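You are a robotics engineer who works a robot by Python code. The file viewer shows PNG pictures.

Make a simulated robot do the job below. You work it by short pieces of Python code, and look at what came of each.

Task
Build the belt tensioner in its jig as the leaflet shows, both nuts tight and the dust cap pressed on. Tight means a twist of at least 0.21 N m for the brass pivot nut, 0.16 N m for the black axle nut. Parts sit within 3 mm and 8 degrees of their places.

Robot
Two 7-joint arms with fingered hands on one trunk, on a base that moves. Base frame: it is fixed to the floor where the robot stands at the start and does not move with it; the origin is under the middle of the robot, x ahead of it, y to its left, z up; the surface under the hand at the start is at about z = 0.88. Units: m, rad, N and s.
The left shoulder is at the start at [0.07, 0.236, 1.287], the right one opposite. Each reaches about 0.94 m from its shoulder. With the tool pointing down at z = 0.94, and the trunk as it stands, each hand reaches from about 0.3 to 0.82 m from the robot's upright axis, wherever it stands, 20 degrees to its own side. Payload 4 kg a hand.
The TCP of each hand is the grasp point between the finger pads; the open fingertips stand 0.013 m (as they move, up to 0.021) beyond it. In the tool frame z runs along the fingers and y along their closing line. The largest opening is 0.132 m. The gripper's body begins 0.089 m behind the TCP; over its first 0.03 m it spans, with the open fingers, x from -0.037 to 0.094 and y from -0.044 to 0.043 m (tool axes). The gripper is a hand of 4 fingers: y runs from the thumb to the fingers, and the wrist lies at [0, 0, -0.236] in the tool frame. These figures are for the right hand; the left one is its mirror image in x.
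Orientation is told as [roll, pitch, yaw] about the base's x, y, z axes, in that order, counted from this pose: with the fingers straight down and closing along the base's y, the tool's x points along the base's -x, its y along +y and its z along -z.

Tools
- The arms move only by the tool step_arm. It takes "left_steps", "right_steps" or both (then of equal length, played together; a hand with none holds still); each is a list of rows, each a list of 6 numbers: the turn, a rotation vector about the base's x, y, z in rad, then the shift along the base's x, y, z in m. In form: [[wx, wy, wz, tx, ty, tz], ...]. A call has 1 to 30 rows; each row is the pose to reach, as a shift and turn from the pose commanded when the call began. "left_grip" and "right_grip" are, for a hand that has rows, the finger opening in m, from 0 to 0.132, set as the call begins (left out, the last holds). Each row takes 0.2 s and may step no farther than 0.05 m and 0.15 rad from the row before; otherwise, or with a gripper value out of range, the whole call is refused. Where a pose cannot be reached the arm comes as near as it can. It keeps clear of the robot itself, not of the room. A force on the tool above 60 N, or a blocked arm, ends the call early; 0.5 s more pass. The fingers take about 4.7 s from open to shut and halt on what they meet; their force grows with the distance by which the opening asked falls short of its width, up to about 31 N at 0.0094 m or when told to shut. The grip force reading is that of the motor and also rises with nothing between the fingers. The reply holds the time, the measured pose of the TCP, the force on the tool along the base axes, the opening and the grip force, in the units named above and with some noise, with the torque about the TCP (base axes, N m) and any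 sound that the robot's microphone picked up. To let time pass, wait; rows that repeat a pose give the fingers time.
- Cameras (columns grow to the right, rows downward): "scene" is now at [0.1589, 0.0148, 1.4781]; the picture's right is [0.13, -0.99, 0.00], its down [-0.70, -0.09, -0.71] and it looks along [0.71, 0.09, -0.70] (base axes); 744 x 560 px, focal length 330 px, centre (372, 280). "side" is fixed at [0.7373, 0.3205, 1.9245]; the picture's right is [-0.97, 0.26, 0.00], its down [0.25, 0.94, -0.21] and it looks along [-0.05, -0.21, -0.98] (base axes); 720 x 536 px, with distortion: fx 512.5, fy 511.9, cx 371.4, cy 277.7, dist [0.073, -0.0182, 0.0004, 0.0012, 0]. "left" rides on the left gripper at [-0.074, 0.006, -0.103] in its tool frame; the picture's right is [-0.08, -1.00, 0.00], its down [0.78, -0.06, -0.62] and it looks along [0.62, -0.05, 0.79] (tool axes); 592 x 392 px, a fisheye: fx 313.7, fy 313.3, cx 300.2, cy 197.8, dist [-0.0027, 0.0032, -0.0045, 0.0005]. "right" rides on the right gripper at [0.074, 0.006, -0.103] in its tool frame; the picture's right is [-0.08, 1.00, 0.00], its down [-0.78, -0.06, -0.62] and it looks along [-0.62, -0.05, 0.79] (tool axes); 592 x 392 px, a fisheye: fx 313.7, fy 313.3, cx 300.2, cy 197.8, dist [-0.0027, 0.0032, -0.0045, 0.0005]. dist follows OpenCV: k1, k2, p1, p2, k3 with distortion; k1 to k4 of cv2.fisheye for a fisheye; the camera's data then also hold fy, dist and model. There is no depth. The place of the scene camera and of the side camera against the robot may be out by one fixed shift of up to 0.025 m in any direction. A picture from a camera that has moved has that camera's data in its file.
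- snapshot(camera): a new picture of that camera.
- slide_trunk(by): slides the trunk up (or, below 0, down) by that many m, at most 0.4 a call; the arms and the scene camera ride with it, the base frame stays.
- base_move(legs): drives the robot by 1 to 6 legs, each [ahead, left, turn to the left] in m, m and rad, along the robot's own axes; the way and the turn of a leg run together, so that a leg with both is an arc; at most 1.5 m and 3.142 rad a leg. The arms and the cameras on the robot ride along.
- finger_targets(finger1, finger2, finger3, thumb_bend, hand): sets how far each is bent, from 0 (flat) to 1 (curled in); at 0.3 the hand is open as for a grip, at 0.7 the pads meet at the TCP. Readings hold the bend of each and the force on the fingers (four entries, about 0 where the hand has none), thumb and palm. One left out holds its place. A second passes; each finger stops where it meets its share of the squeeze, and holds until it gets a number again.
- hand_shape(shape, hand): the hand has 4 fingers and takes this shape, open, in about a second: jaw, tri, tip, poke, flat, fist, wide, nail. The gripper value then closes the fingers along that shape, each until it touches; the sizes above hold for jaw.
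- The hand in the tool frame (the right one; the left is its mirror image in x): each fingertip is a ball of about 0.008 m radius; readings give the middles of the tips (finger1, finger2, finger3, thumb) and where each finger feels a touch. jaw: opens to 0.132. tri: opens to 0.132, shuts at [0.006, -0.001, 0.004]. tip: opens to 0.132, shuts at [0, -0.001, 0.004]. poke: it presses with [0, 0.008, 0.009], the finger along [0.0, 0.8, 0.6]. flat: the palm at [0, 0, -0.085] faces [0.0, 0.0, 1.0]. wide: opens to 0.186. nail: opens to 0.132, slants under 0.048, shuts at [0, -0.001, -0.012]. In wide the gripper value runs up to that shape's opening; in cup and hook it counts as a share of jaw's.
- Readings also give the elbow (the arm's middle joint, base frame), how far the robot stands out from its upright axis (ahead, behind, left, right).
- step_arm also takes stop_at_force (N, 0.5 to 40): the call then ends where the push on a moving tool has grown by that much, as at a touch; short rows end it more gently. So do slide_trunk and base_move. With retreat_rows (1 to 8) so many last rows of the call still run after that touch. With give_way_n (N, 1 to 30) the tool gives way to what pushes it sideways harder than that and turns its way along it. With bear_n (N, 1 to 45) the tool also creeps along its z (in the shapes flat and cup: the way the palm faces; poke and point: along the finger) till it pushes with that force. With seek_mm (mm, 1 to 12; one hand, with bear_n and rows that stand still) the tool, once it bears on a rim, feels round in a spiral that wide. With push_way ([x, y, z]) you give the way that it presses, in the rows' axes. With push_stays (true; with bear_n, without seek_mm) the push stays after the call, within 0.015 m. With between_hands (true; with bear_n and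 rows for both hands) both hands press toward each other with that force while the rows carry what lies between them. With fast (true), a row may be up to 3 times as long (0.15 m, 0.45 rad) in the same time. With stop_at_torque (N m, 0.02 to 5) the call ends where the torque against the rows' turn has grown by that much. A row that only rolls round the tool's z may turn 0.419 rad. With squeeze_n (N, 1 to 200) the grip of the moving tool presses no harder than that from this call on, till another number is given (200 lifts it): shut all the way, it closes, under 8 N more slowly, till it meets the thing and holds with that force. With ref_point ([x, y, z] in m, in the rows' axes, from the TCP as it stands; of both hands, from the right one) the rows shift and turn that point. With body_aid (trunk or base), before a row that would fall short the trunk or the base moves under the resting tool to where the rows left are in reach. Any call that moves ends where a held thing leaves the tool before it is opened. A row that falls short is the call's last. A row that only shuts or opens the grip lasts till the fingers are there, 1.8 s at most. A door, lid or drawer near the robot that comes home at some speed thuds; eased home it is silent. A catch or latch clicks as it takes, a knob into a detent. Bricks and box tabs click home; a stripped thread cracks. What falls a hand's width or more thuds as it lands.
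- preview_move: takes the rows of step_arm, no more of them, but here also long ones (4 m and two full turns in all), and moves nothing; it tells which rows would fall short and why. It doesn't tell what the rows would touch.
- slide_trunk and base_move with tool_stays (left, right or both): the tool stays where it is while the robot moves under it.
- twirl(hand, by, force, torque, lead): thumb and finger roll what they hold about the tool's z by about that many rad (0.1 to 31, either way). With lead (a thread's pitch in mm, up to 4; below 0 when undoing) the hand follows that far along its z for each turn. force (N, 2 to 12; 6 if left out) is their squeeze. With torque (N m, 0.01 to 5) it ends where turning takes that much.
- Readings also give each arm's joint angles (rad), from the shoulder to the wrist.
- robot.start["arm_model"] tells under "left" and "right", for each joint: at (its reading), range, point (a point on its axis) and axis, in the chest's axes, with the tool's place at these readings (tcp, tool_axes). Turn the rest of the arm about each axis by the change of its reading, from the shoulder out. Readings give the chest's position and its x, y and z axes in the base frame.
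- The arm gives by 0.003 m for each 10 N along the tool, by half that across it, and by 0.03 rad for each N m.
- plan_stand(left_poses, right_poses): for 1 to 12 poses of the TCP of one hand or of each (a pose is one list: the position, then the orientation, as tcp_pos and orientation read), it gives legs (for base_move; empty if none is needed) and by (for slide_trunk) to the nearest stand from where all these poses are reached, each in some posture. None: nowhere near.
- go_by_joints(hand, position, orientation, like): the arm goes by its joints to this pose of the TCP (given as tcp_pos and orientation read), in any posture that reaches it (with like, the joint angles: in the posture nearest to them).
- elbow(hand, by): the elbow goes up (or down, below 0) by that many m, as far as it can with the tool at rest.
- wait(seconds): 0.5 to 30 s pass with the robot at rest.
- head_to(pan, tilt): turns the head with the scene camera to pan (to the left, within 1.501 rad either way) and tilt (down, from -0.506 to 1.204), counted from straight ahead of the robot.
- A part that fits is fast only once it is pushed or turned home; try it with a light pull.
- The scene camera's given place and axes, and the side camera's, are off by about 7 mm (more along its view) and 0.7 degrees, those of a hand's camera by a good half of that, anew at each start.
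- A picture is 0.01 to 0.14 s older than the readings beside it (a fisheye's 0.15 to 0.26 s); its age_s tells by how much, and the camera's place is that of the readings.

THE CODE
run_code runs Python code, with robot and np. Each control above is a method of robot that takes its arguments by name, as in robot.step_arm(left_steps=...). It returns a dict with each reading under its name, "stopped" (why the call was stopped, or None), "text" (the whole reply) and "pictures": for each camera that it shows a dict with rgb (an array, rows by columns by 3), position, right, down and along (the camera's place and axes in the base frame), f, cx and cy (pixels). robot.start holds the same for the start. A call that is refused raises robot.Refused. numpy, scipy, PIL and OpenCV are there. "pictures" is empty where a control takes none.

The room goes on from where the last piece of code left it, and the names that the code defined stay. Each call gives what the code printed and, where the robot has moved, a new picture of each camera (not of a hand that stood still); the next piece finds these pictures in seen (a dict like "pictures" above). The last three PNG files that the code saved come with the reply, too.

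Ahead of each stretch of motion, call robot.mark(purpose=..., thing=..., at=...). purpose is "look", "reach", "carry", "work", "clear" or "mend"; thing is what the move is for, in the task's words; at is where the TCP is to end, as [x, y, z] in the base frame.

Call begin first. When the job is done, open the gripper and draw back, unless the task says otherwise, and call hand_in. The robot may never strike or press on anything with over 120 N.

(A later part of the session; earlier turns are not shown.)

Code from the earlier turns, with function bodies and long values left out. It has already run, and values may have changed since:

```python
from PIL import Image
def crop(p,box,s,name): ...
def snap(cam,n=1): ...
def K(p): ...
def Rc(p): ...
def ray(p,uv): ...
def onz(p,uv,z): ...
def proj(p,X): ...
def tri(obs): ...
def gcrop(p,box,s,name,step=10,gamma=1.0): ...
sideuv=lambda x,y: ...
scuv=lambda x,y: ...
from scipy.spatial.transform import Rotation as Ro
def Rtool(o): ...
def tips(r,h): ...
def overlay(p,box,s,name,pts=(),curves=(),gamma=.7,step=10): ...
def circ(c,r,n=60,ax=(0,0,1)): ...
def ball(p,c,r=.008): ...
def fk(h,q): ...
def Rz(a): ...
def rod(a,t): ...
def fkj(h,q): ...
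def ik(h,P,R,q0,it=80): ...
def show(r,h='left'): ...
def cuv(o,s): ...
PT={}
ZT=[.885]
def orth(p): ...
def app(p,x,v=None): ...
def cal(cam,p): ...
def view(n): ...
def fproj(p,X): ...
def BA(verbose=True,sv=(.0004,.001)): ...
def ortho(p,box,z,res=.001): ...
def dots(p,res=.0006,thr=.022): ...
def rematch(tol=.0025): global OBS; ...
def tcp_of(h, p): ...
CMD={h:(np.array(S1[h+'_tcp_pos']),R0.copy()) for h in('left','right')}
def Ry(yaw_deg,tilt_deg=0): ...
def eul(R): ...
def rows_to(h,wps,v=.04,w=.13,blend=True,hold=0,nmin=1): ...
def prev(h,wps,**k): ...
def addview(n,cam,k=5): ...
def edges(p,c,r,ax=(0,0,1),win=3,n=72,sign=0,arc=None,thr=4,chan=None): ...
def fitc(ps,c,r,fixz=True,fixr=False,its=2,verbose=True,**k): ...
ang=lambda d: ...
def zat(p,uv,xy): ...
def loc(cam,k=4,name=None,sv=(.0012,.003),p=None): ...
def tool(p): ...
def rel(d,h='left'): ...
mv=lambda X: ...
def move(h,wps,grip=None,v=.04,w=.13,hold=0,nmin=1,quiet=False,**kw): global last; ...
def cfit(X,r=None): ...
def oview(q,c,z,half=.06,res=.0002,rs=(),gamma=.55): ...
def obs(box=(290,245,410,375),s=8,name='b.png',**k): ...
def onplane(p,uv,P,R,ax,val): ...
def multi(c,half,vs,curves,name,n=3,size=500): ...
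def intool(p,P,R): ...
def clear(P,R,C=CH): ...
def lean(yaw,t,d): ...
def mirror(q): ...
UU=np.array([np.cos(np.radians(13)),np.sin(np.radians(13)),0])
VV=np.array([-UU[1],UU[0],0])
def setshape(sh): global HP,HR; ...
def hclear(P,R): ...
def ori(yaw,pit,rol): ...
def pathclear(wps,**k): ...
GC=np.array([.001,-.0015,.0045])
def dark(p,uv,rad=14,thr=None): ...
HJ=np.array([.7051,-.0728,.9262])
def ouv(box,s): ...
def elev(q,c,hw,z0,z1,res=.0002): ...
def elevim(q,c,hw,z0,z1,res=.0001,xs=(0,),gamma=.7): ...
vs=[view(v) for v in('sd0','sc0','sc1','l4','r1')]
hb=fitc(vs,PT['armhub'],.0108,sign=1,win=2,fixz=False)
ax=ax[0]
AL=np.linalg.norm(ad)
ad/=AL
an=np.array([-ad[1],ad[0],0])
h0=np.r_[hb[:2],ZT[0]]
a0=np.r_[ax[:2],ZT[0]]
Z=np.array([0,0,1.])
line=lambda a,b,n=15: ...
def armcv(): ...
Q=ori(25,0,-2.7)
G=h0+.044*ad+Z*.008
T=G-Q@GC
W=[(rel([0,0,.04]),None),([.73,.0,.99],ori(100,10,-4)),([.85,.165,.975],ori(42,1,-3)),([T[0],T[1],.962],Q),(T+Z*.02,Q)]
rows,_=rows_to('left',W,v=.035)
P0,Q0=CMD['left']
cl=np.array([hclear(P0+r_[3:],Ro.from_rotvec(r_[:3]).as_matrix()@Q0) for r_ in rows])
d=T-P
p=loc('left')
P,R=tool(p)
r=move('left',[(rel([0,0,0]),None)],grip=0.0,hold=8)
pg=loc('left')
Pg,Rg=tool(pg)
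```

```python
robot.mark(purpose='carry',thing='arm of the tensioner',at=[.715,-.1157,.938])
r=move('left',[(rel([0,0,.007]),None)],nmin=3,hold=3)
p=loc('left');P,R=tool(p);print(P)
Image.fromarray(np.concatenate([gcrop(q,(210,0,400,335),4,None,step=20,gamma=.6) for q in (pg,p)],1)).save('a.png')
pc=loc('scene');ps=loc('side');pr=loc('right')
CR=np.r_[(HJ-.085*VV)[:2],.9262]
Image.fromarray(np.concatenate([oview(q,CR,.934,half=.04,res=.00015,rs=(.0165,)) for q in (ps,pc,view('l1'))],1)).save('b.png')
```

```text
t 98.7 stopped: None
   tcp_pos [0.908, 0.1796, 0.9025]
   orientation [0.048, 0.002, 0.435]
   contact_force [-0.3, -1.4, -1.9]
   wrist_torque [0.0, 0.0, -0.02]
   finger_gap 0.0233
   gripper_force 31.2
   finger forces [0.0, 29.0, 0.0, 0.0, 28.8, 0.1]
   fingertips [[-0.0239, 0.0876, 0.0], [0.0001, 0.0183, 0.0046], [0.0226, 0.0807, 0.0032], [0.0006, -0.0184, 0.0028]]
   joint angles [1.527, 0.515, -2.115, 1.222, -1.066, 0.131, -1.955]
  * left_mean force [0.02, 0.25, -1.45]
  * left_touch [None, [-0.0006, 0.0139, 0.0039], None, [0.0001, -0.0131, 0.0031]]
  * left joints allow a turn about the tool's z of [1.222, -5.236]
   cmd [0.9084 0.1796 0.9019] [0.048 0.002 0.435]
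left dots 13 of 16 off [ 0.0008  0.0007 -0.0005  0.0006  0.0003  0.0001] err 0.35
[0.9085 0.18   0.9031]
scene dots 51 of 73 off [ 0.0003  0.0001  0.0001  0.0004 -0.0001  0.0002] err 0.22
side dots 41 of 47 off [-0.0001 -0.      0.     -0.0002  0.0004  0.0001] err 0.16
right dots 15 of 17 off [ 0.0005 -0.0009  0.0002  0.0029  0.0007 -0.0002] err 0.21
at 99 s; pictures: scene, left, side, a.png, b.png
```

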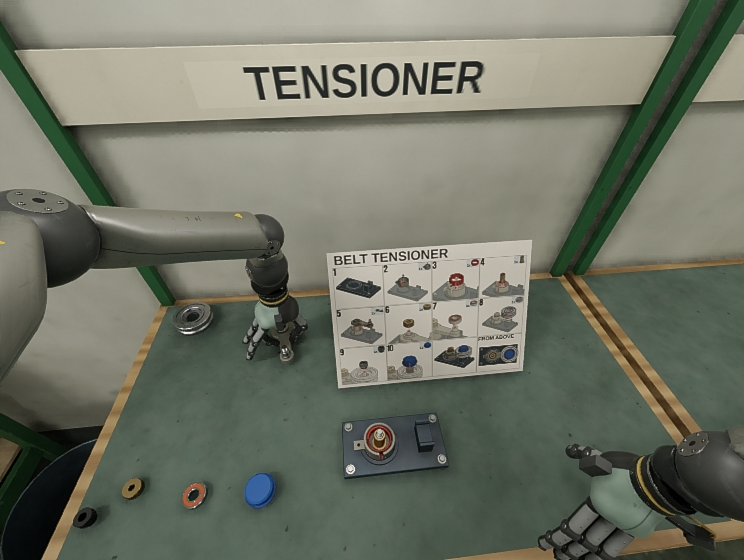

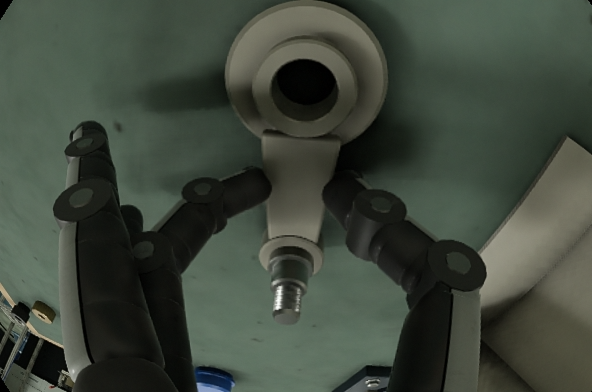

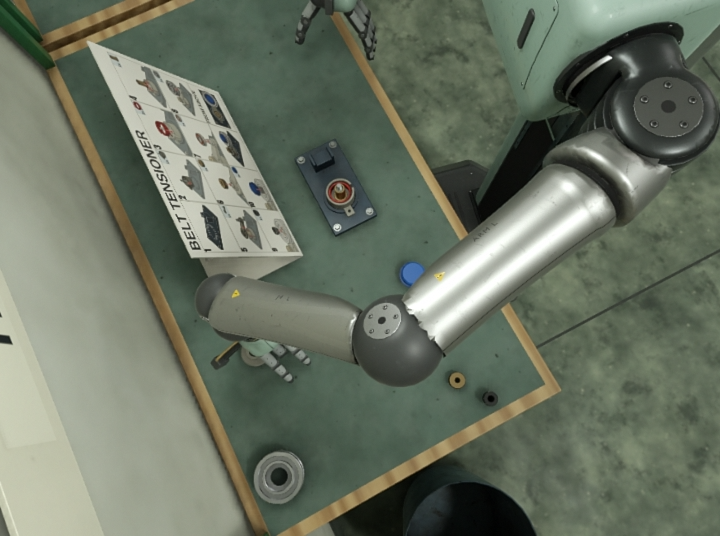

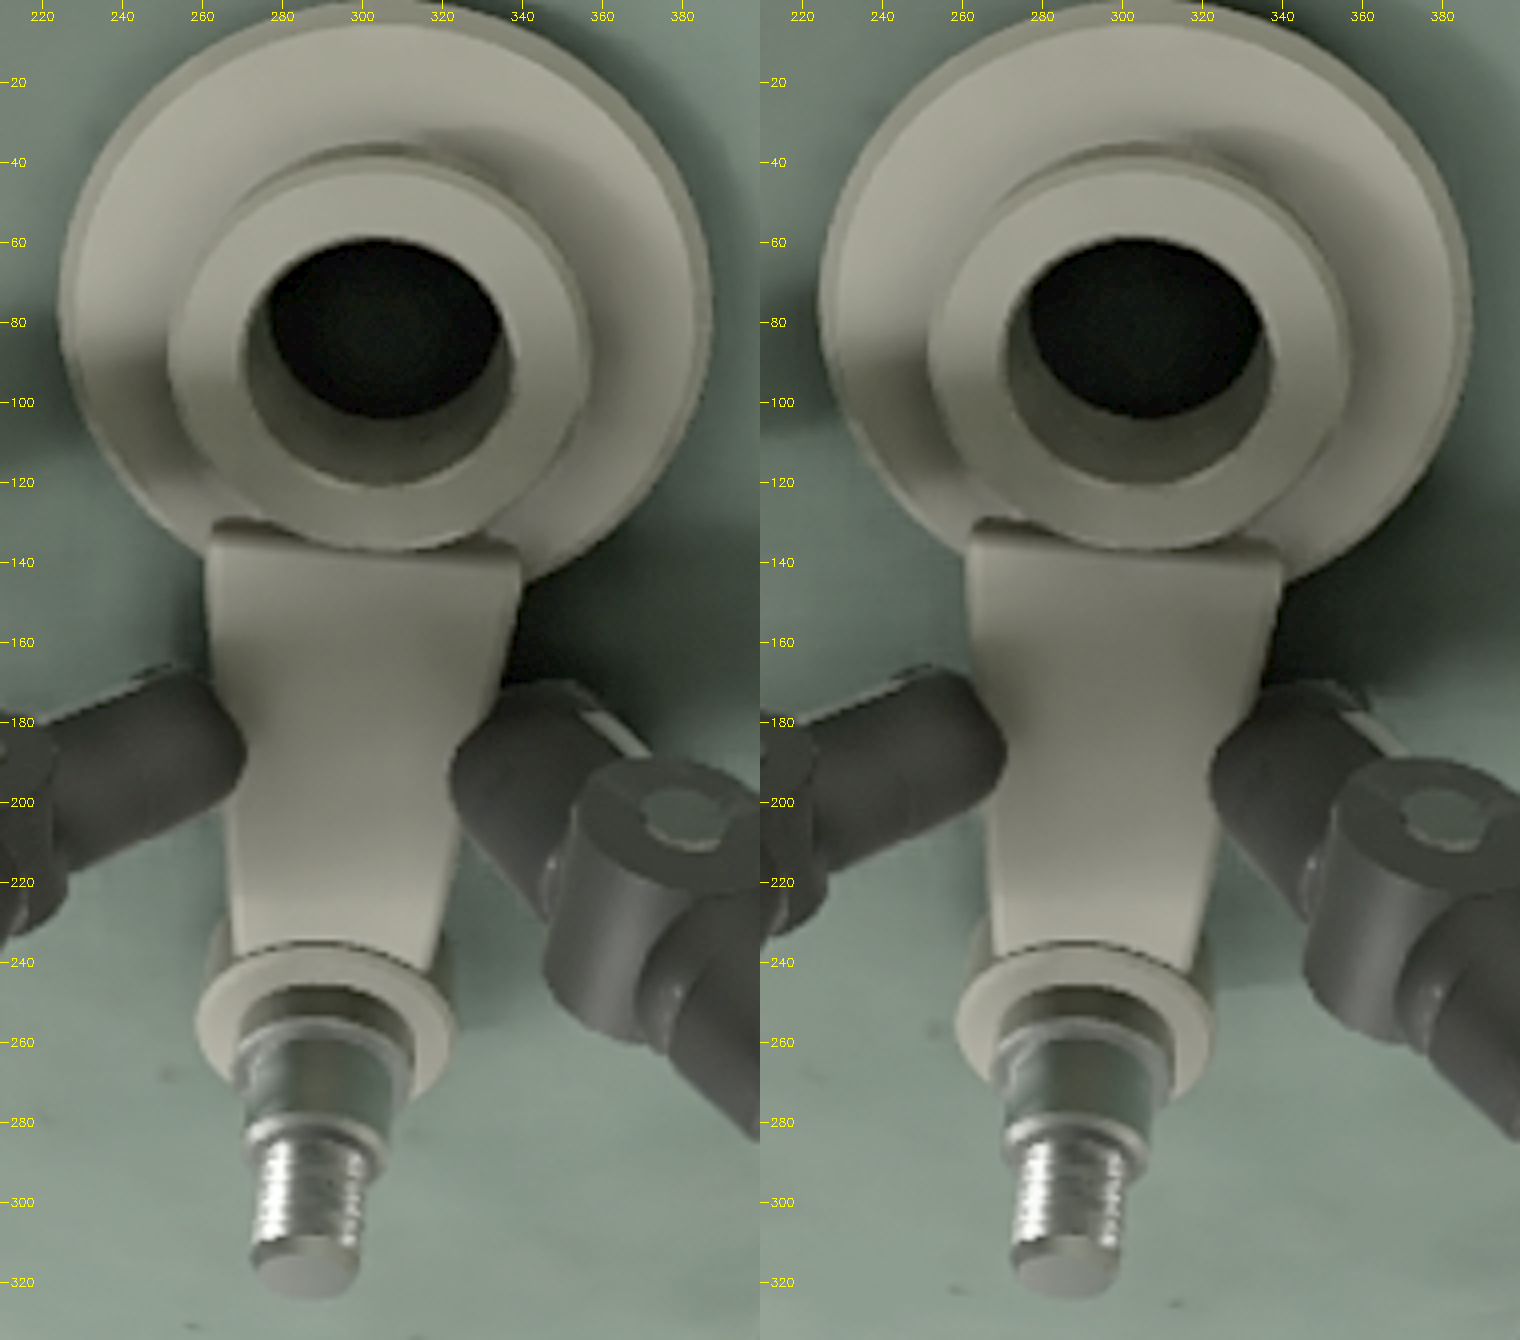

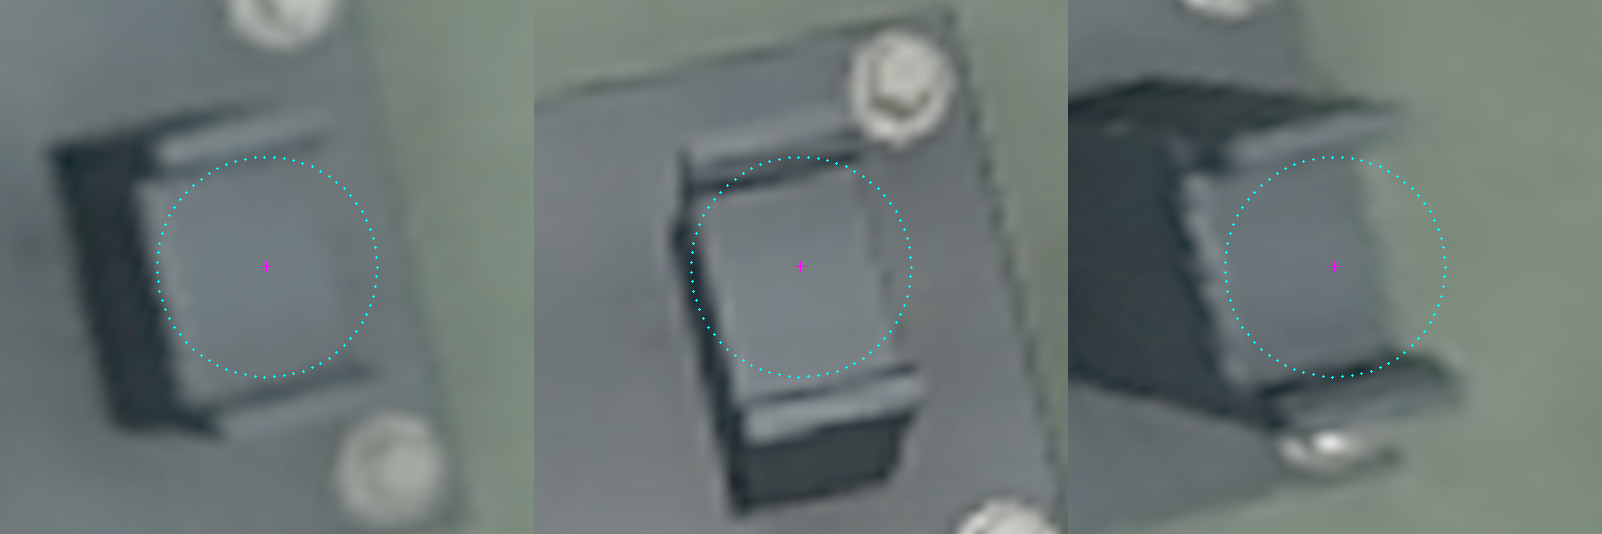

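```python
bo=fitc(pg,onz(pg,(304,90),hb[2]),.0108,sign=1,win=3)
ab=fitc(pg,onz(pg,(290.5,257.5),ZT[0]+.013),.016,sign=-1,win=3,arc=[(-120,120)])
aa=ang(ab[:3]-bo[:3])%360;print(aa,np.linalg.norm((ab-bo)[:2]))
bob=np.r_[bo[:2],ZT[0]];abb=np.r_[ab[:2],ZT[0]]
dR=Rz(np.radians(282.7-aa));Q=dR@CMD['left'][1];T=np.r_[HJ[:2],.9485]-dR@(bob-Pg)+[.001,.002,0];print(T,eul(Q))
W=[([.87,.165,.918],Rz(.15)@CMD['left'][1]),([.79,.115,.93],Rz(-.8)@Q),([.735,.02,.982],Rz(-.3)@Q),([T[0],T[1]+.005,.982],Q),([T[0],T[1],.976],Q),(T,Q)]
def chk(W,**k):
    rows,_=rows_to('left',W,**k);P0,Q0=CMD['left']
    cl=np.array([hclear(P0+r_[3:],Ro.from_rotvec(r_[:3]).as_matrix()@Q0) for r_ in rows]);print(len(rows),'leaflet',cl[:,0].min().round(3),'panel',cl[:,2].min().round(3));assert cl[:,[0,2]].min()>.025
chk(W,v=.025)
r=move('left',W,v=.025,w=.11,hold=2)
p=loc('left');pr=loc('right');P,R=tool(p);print(P,eul(R),mv(bob),mv(abb),ang(mv(abb)-mv(bob))%360)
cv=[mv(circ(bo[:3],.0108,40)),circ(HJ+[0,0,.033],.0042,20),circ(HJ+[0,0,.017],.0104,40),mv(circ(ab[:3],.016,40)),circ(np.r_[HJ[:2],.901],.0372)]
overlay(p,(200,0,400,340),4,'a.png',curves=cv,gamma=.6);obs(curves=[mv(circ(bob,.029)),mv(circ(abb,.016)),circ(HJ,.029)],box=(275,265,395,365),s=10)
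```

```text
circle [0.9492 0.1976 0.9006 0.0108] n 72 med px 0.2
circle [0.8717 0.1617 0.8966 0.0158] n 48 med px 0.17
204.8667977965075 0.08534339385539719
[ 0.7147 -0.1136  0.9601] [0.048  0.002  1.7934]
18 leaflet 0.034 panel 0.105
t 102.8 stopped: None
   tcp_pos [0.714, -0.1136, 0.9618]
   orientation [0.05, -0.002, 1.792]
   contact_force [-0.4, -0.1, -2.1]
   wrist_torque [-0.02, 0.01, -0.02]
   finger_gap 0.0233
   gripper_force 30.5
   finger forces [0.1, 29.0, 0.0, 0.0, 29.1, 0.1]
   fingertips [[-0.0239, 0.0876, 0.0], [0.0001, 0.0183, 0.0046], [0.0226, 0.0807, 0.0032], [0.0006, -0.0184, 0.0028]]
   joint angles [1.548, 0.138, -1.908, 1.798, -1.23, -0.052, 0.297]
  * left_mean force [0.57, 0.43, -2.47]
  * left_touch [None, [0.0005, 0.0136, 0.0039], None, [-0.0004, -0.0126, 0.003]]
  * left joints allow a turn about the tool's z of [3.665, -2.793]
   cmd [ 0.7147 -0.1136  0.9601] [0.048  0.002  1.7934]
left dots 15 of 15 off [-0.0007 -0.0017  0.0014 -0.0027 -0.0009  0.0002] err 0.42
right dots 16 of 17 off [ 0.0005 -0.0015  0.      0.0027  0.0003 -0.0002] err 0.19
[ 0.7124 -0.1159  0.9617] [ 0.0514 -0.0028  1.7933] [ 0.7038 -0.0731  0.9502] [ 0.7226 -0.1563  0.9499] 282.7183813964558
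at 103 s; pictures: scene, left, side, a.png, b.png
```

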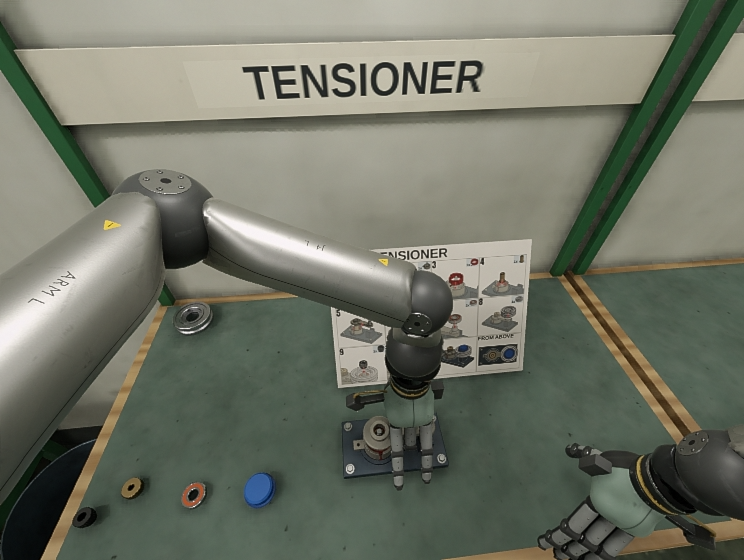

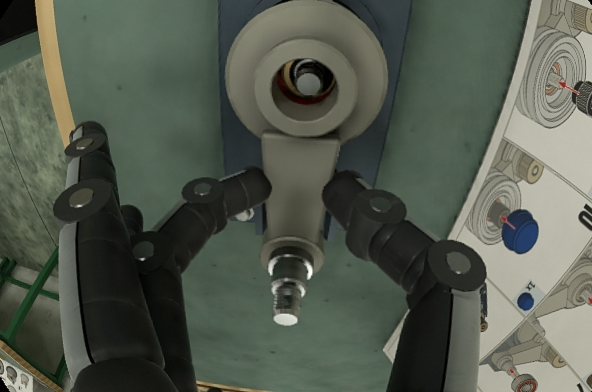

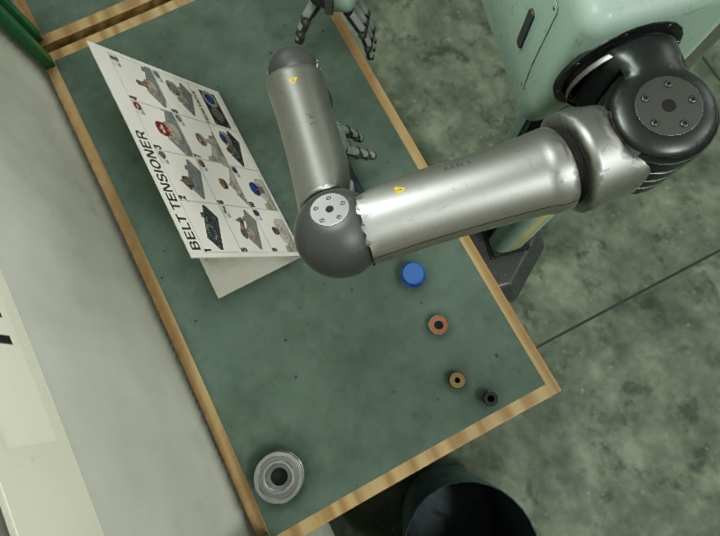

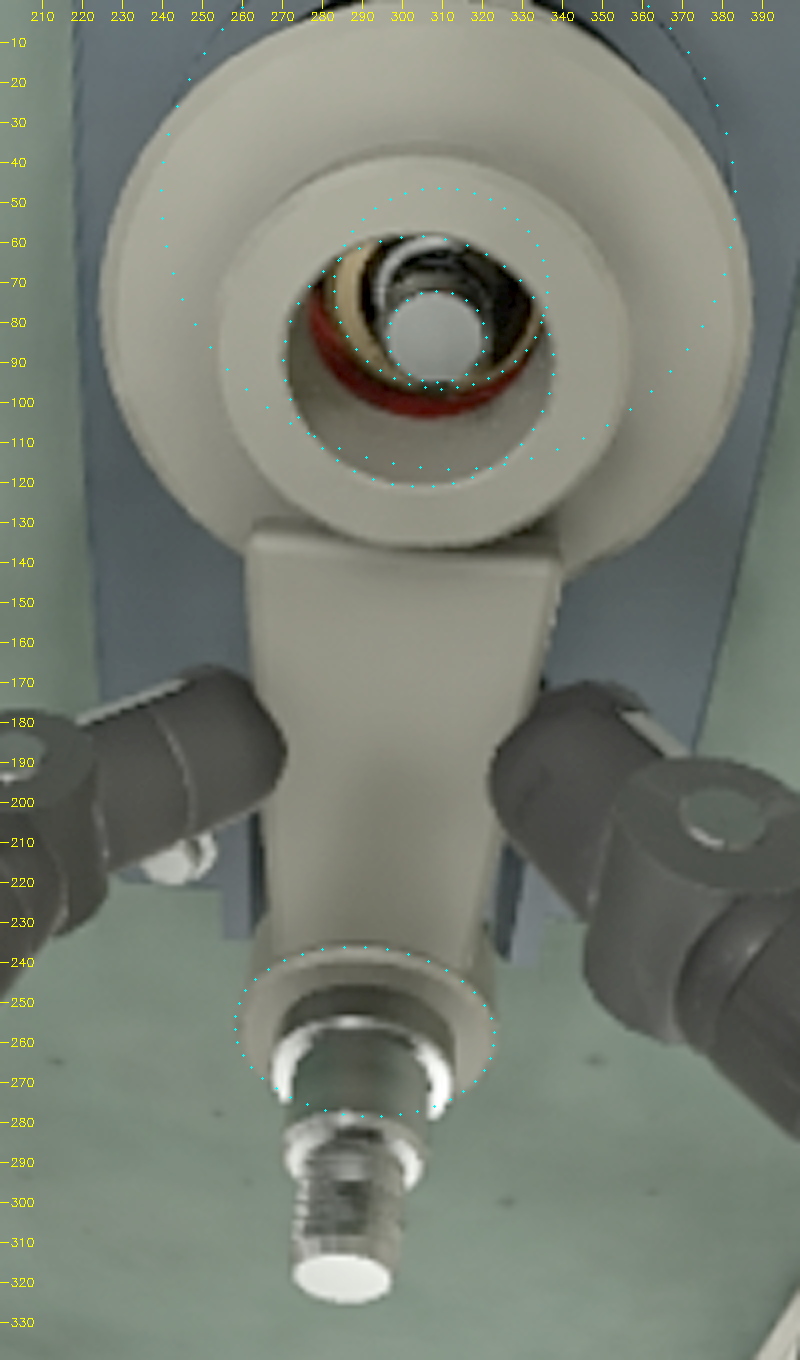

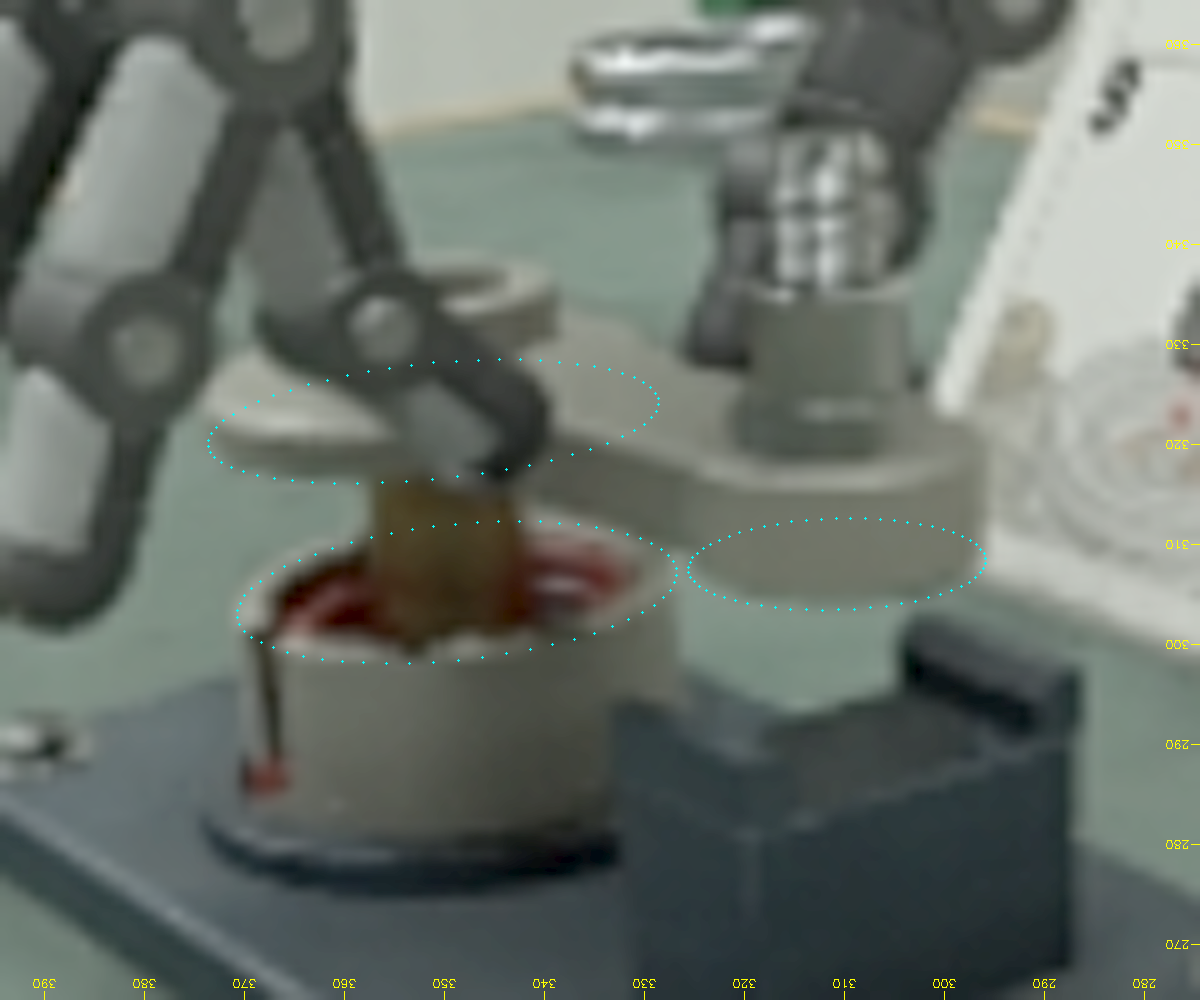

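```python
f=cuv((200,0),4)
e=onz(p,[f(222,938),f(251,939),f(508,962),f(537,965)],.933);print((e-HJ)@UU,(e-HJ)@VV,(mv(abb)-mv(bob))@UU)
d=HJ-mv(bob)
r=move('left',[(rel([d[0],d[1],-.003]),None),(rel([d[0],d[1],-.029]),None)],v=.003,stop_at_force=7)
p=loc('left');pr=loc('right');P,R=tool(p);print(P,eul(R),mv(bob),mv(abb),ang(mv(abb)-mv(bob))%360)
cv=[mv(circ(bo[:3],.0108,40)),circ(HJ+[0,0,.033],.0042,20),mv(circ(ab[:3],.016,40))]
overlay(p,(200,0,400,340),4,'a.png',curves=cv,gamma=.6);obs(box=(275,265,395,365),s=10)
```

```text
[-0.0243 -0.0199  0.0184  0.0228] [-0.1002 -0.0999 -0.1002 -0.1004] -0.00041947158645770855
t 105.5 stopped: stopped in row 11 (left hand): the force on the tool changed by as much as was asked; the commanded pose now lies on the row's line, as far along as the tool got
   tcp_pos [0.7158, -0.1144, 0.9392]
   orientation [0.05, -0.002, 1.792]
   contact_force [-0.5, 1.2, 0.5]
   wrist_torque [-0.01, 0.04, 0.01]
   finger_gap 0.0236
   gripper_force 31.4
   finger forces [0.0, 30.3, 0.0, 0.0, 30.7, 0.1]
   fingertips [[-0.0239, 0.0876, 0.0], [0.0001, 0.0183, 0.0046], [0.0226, 0.0807, 0.0032], [0.0, -0.0192, 0.0021]]
   joint angles [1.508, 0.131, -1.936, 1.759, -1.203, -0.082, 0.264]
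  * left_touch [None, [0.0001, 0.0134, 0.0041], None, [0.0012, -0.0134, 0.0029]]
  * left joints allow a turn about the tool's z of [3.491, -2.793]
   cmd [ 0.7158 -0.1144  0.9392] [ 0.05  -0.002  1.792]
left dots 15 of 15 off [-0.0023 -0.002  -0.0006 -0.0002 -0.0018  0.0013] err 0.28
right dots 17 of 17 off [ 0.0007 -0.0009  0.0001  0.0036  0.     -0.0005] err 0.17
[ 0.7138 -0.1155  0.9388] [ 0.0517 -0.0014  1.7914] [ 0.7053 -0.0727  0.9273] [ 0.7239 -0.1559  0.927 ] 282.6085806437813
at 105 s; pictures: scene, left, side, a.png, b.png
```

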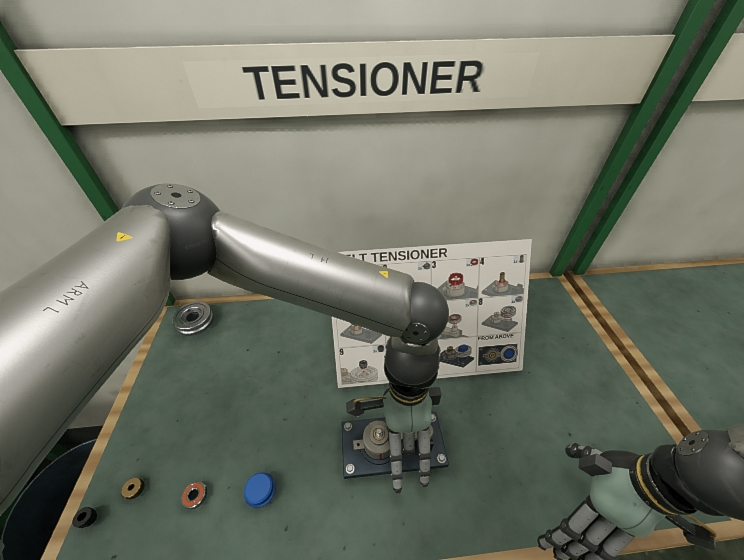

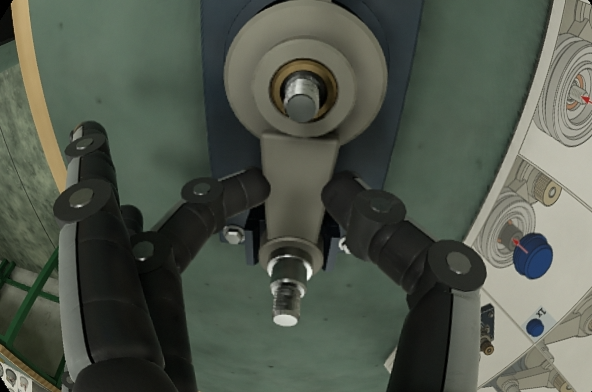

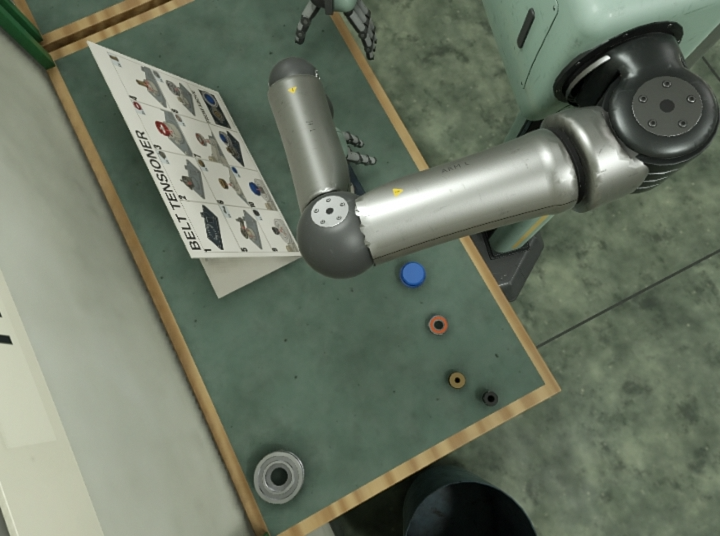

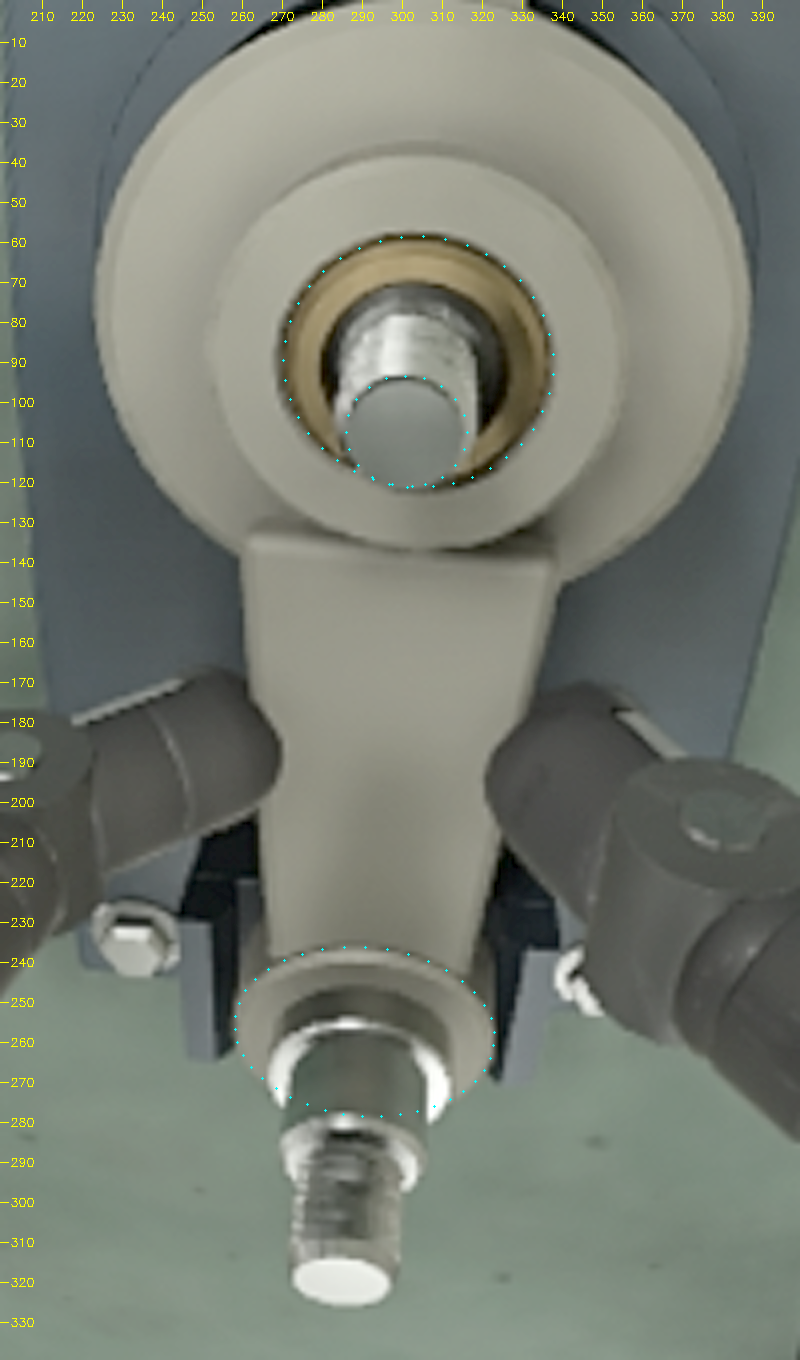

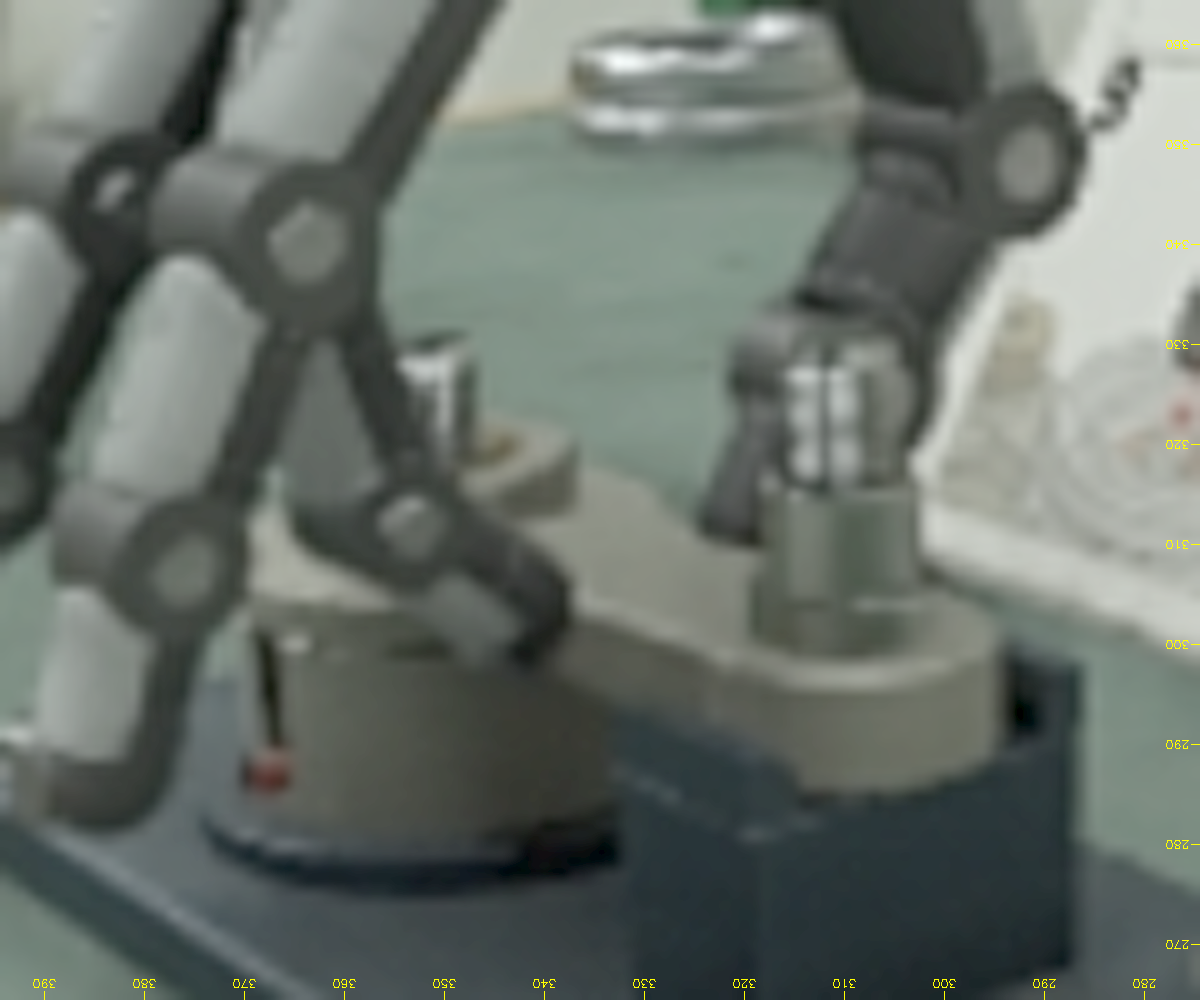

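```python
AXL=mv(abb).copy()
vs=[view(v) for v in('sd0','sc0','sc1','l1','r0')]
bn=fitc(vs,PT['brass'],.0052,sign=1,win=2,fixz=False)
robot.mark(purpose='clear',thing='arm of the tensioner',at=[.716,-.114,.985])
r=move('left',[(rel([0,0,0]),None)],grip=.044,quiet=True)
Q=Ry(100);T=np.r_[bn[:2],ZT[0]+.008]-Q@GC;print(T)
robot.mark(purpose='reach',thing='brass pivot nut',at=list(T))
W=[(rel([0,0,.048]),None),([.705,-.02,.988],Q),([.65,.20,.96],Q),(T+[.004,-.01,.035],Q),(T+Z*.02,Q)]
prev('left',W+[(T,Q)]);chk(W)
r=move('left',W,hold=2)
p=loc('left',name='l11');P,R=tool(p);print(P,eul(R))
overlay(p,(230,90,370,210),7,'a.png',curves=[circ(bn[:3],.0052,20),circ(bn[:3],.016),circ(np.r_[bn[:2],ZT[0]],.016)]);
pr=loc('right');obs(box=(275,265,395,365),s=10)
```

```text
circle [0.5786 0.3545 0.897  0.0048] n 360 med px 0.11
[0.577  0.3552 0.8961]
16 every row is in reach
left fingertips at the last pose, as now bent (base frame): [[0.474, 0.361, 0.905], [0.547, 0.35, 0.89], [0.48, 0.315, 0.907], [0.608, 0.361, 0.892]]
15 leaflet 0.108 panel 0.367
t 111.8 stopped: None
   tcp_pos [0.576, 0.3579, 0.9147]
   orientation [-0.001, 0.007, 1.745]
   contact_force [-0.1, -0.3, -0.3]
   wrist_torque [0.02, 0.03, 0.02]
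   finger_gap 0.045
   gripper_force 0.0
   finger forces [0.0, 0.1, 0.1, 0.1, 0.0, 0.0]
   fingertips [[-0.0227, 0.1038, -0.0119], [0.0007, 0.0296, 0.005], [0.0218, 0.1023, -0.0129], [0.0001, -0.0316, 0.0033]]
   joint angles [1.524, 1.688, -2.136, 2.157, -1.033, -0.314, -1.021]
  * left_mean force [0.33, 0.2, 0.03]
  * left joints allow a turn about the tool's z of [1.92, -4.014]
   cmd [0.577  0.3552 0.9161] [0.     0.     1.7453]
left dots 19 of 23 off [ 0.0004 -0.0009 -0.0009  0.0004 -0.0013 -0.0002] err 0.25
[0.5754 0.3574 0.9155] [0.0002 0.0076 1.7437]
right dots 17 of 18 off [-0.0003  0.0003  0.0004  0.0009  0.0004  0.0008] err 0.16
at 112 s; pictures: scene, left, side, a.png, b.png
```

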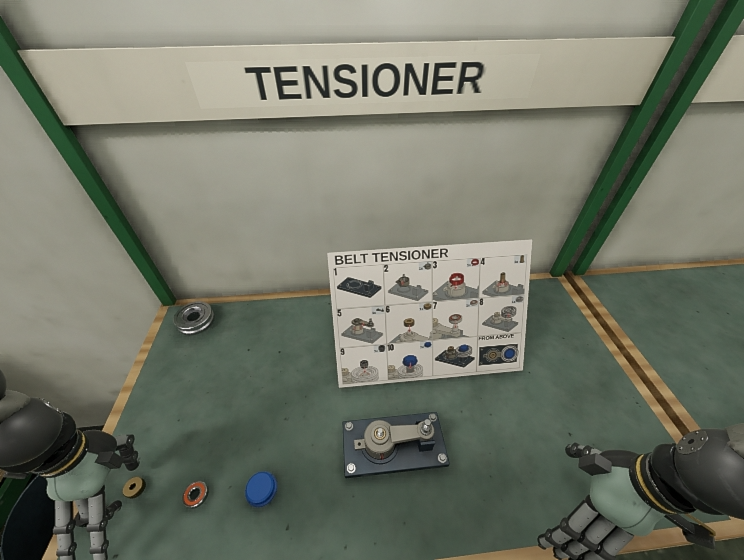

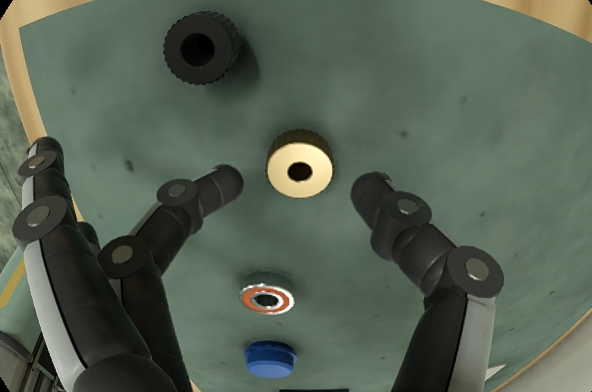

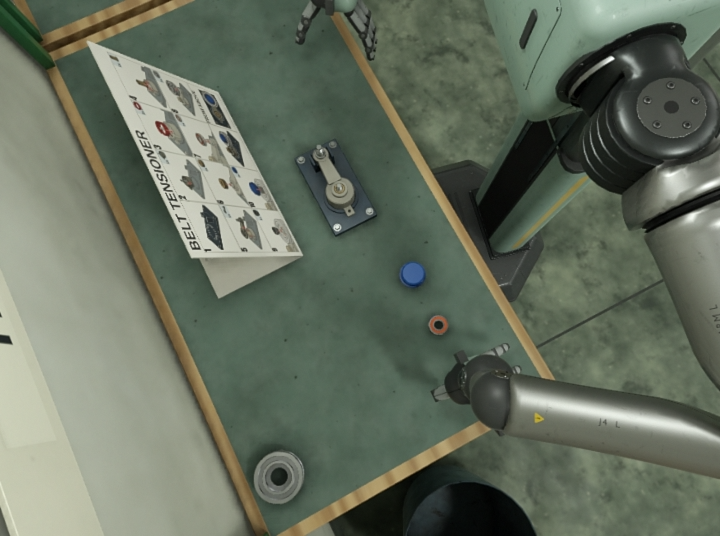

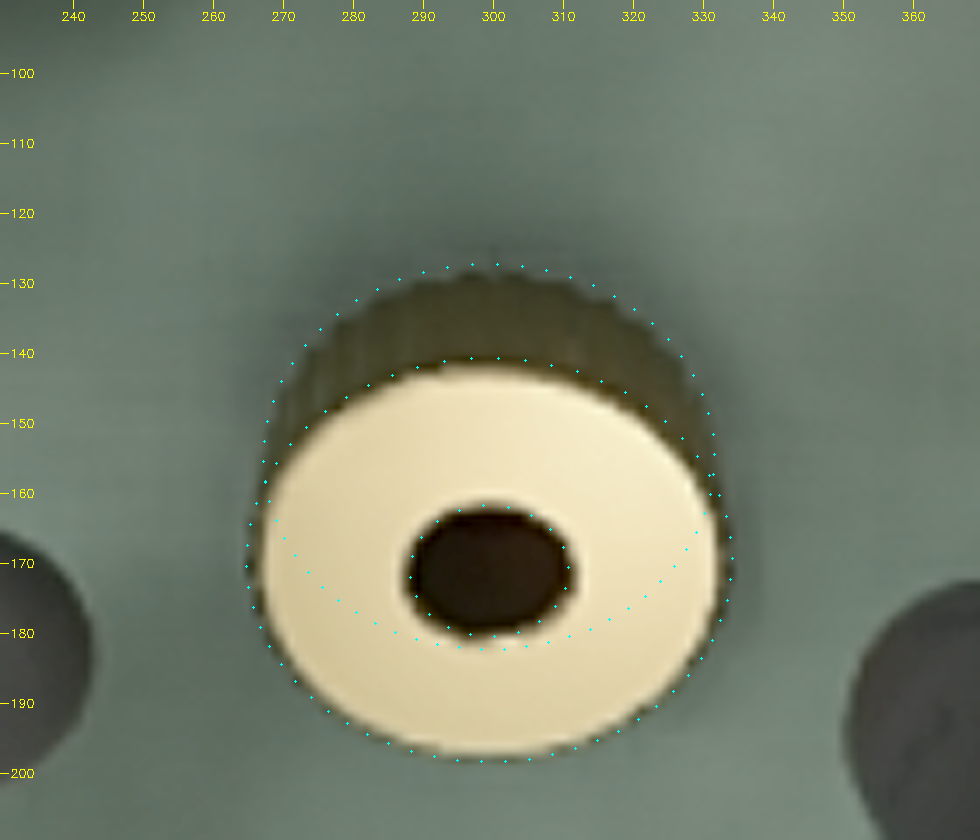

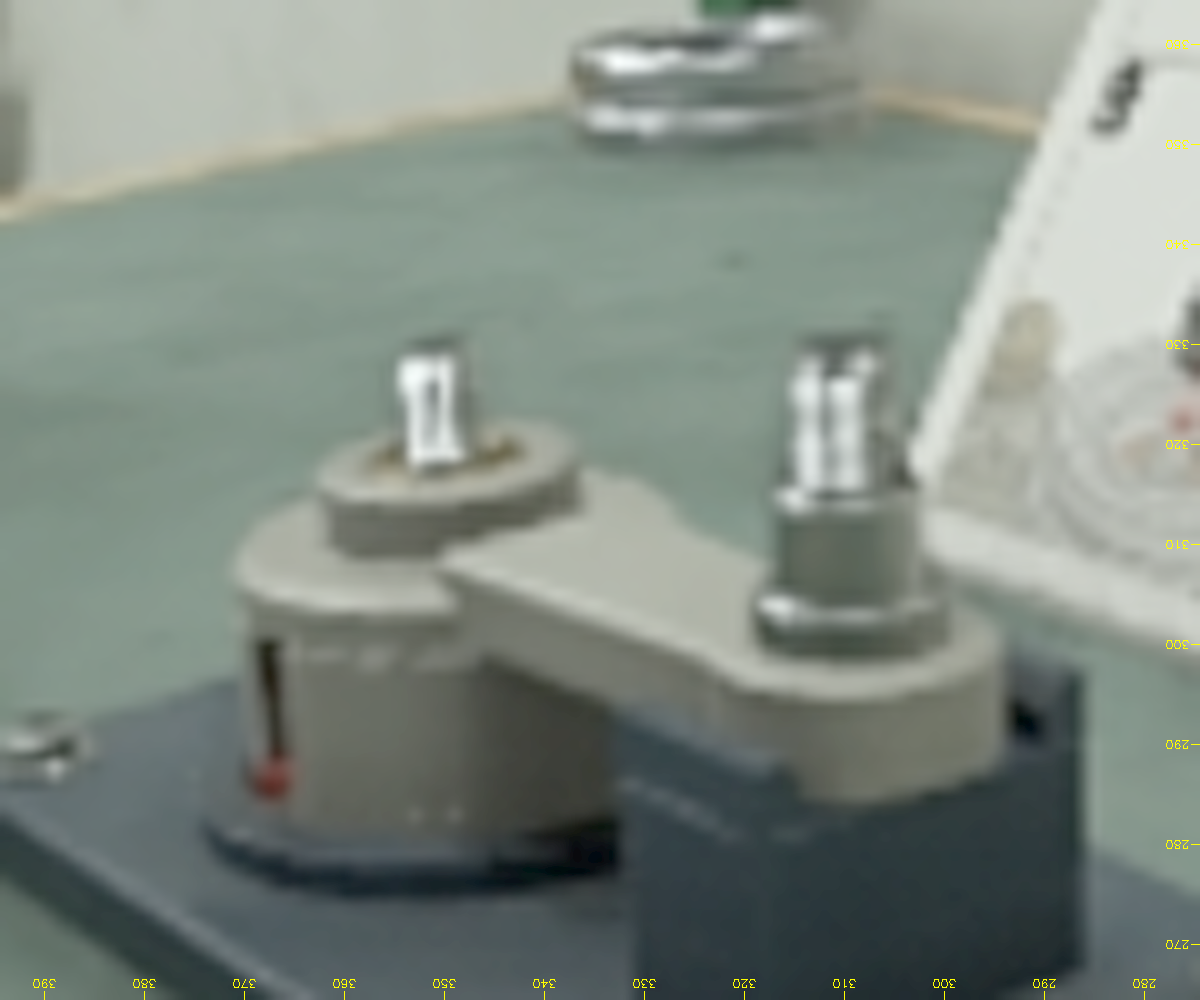

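```python
bn=fitc(p,bn[:3],.0056,sign=1)
T=np.r_[bn[:2],ZT[0]+.0083]-R@GC;d=T-P;print(d)
r=move('left',[(rel([d[0],d[1],-.006]),None),(rel(d),None)],v=.005,stop_at_force=3,hold=1,quiet=True)
p=loc('left');P,R=tool(p);x=fitc(p,bn[:3],.0056,sign=1,win=5);e=R.T@(x[:3]-P);print(r['stopped'],P,e)
ex=e[0]-GC[0]
if abs(ex)>.0008: r=move('left',[(rel(R[:,0]*ex),None)],grip=.037,quiet=True)
r=move('left',[(rel([0,0,0]),None)],grip=0.0,hold=3)
pg=loc('left');Pg,Rg=tool(pg);nt=fitc(pg,bn[:3],.0056,sign=1,win=6)[:3];print(Pg,Rg.T@(nt-Pg))
overlay(pg,(210,110,390,250),6,'a.png',curves=[circ(nt,.0056,20),circ(nt,.016),circ(np.r_[nt[:2],ZT[0]],.016)]);
```

```text
circle [0.5787 0.3542 0.897  0.0056] n 72 med px 0.2
[ 0.0017 -0.0024 -0.0192]
left dots 16 of 22 off [-0.0007  0.0001 -0.0008  0.     -0.0004  0.0016] err 0.29
circle [0.5788 0.3543 0.897  0.0056] n 72 med px 0.24
None [0.5776 0.3546 0.8958] [ 0.0005 -0.0012 -0.0012]
t 116.3 stopped: None
   tcp_pos [0.577, 0.3533, 0.8953]
   orientation [-0.001, 0.007, 1.745]
   contact_force [0.4, 0.1, 0.7]
   wrist_torque [-0.02, -0.04, -0.02]
   finger_gap 0.0292
   gripper_force 30.8
   finger forces [0.0, 28.3, 0.0, 0.0, 28.3, 0.0]
   fingertips [[-0.0229, 0.0798, 0.0032], [0.0001, 0.0198, 0.0043], [0.022, 0.0808, 0.0025], [-0.0001, -0.0215, 0.0018]]
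   joint angles [1.484, 1.634, -2.173, 2.121, -0.949, -0.33, -1.023]
  * left_mean force [0.24, 0.0, 0.05]
  * left_touch [None, [0.0002, 0.0144, 0.0036], None, [0.0009, -0.0161, 0.0017]]
  * left joints allow a turn about the tool's z of [1.92, -4.014]
   cmd [0.5786 0.3528 0.8969] [0.     0.     1.7453]
left dots 15 of 22 off [-0.0008 -0.0009 -0.0007  0.0007  0.      0.0007] err 0.36
circle [0.5793 0.3538 0.897  0.0057] n 72 med px 0.18
[0.5776 0.3537 0.8957] [ 0.0002 -0.0017 -0.0013]
at 116 s; pictures: scene, left, side, a.png
```

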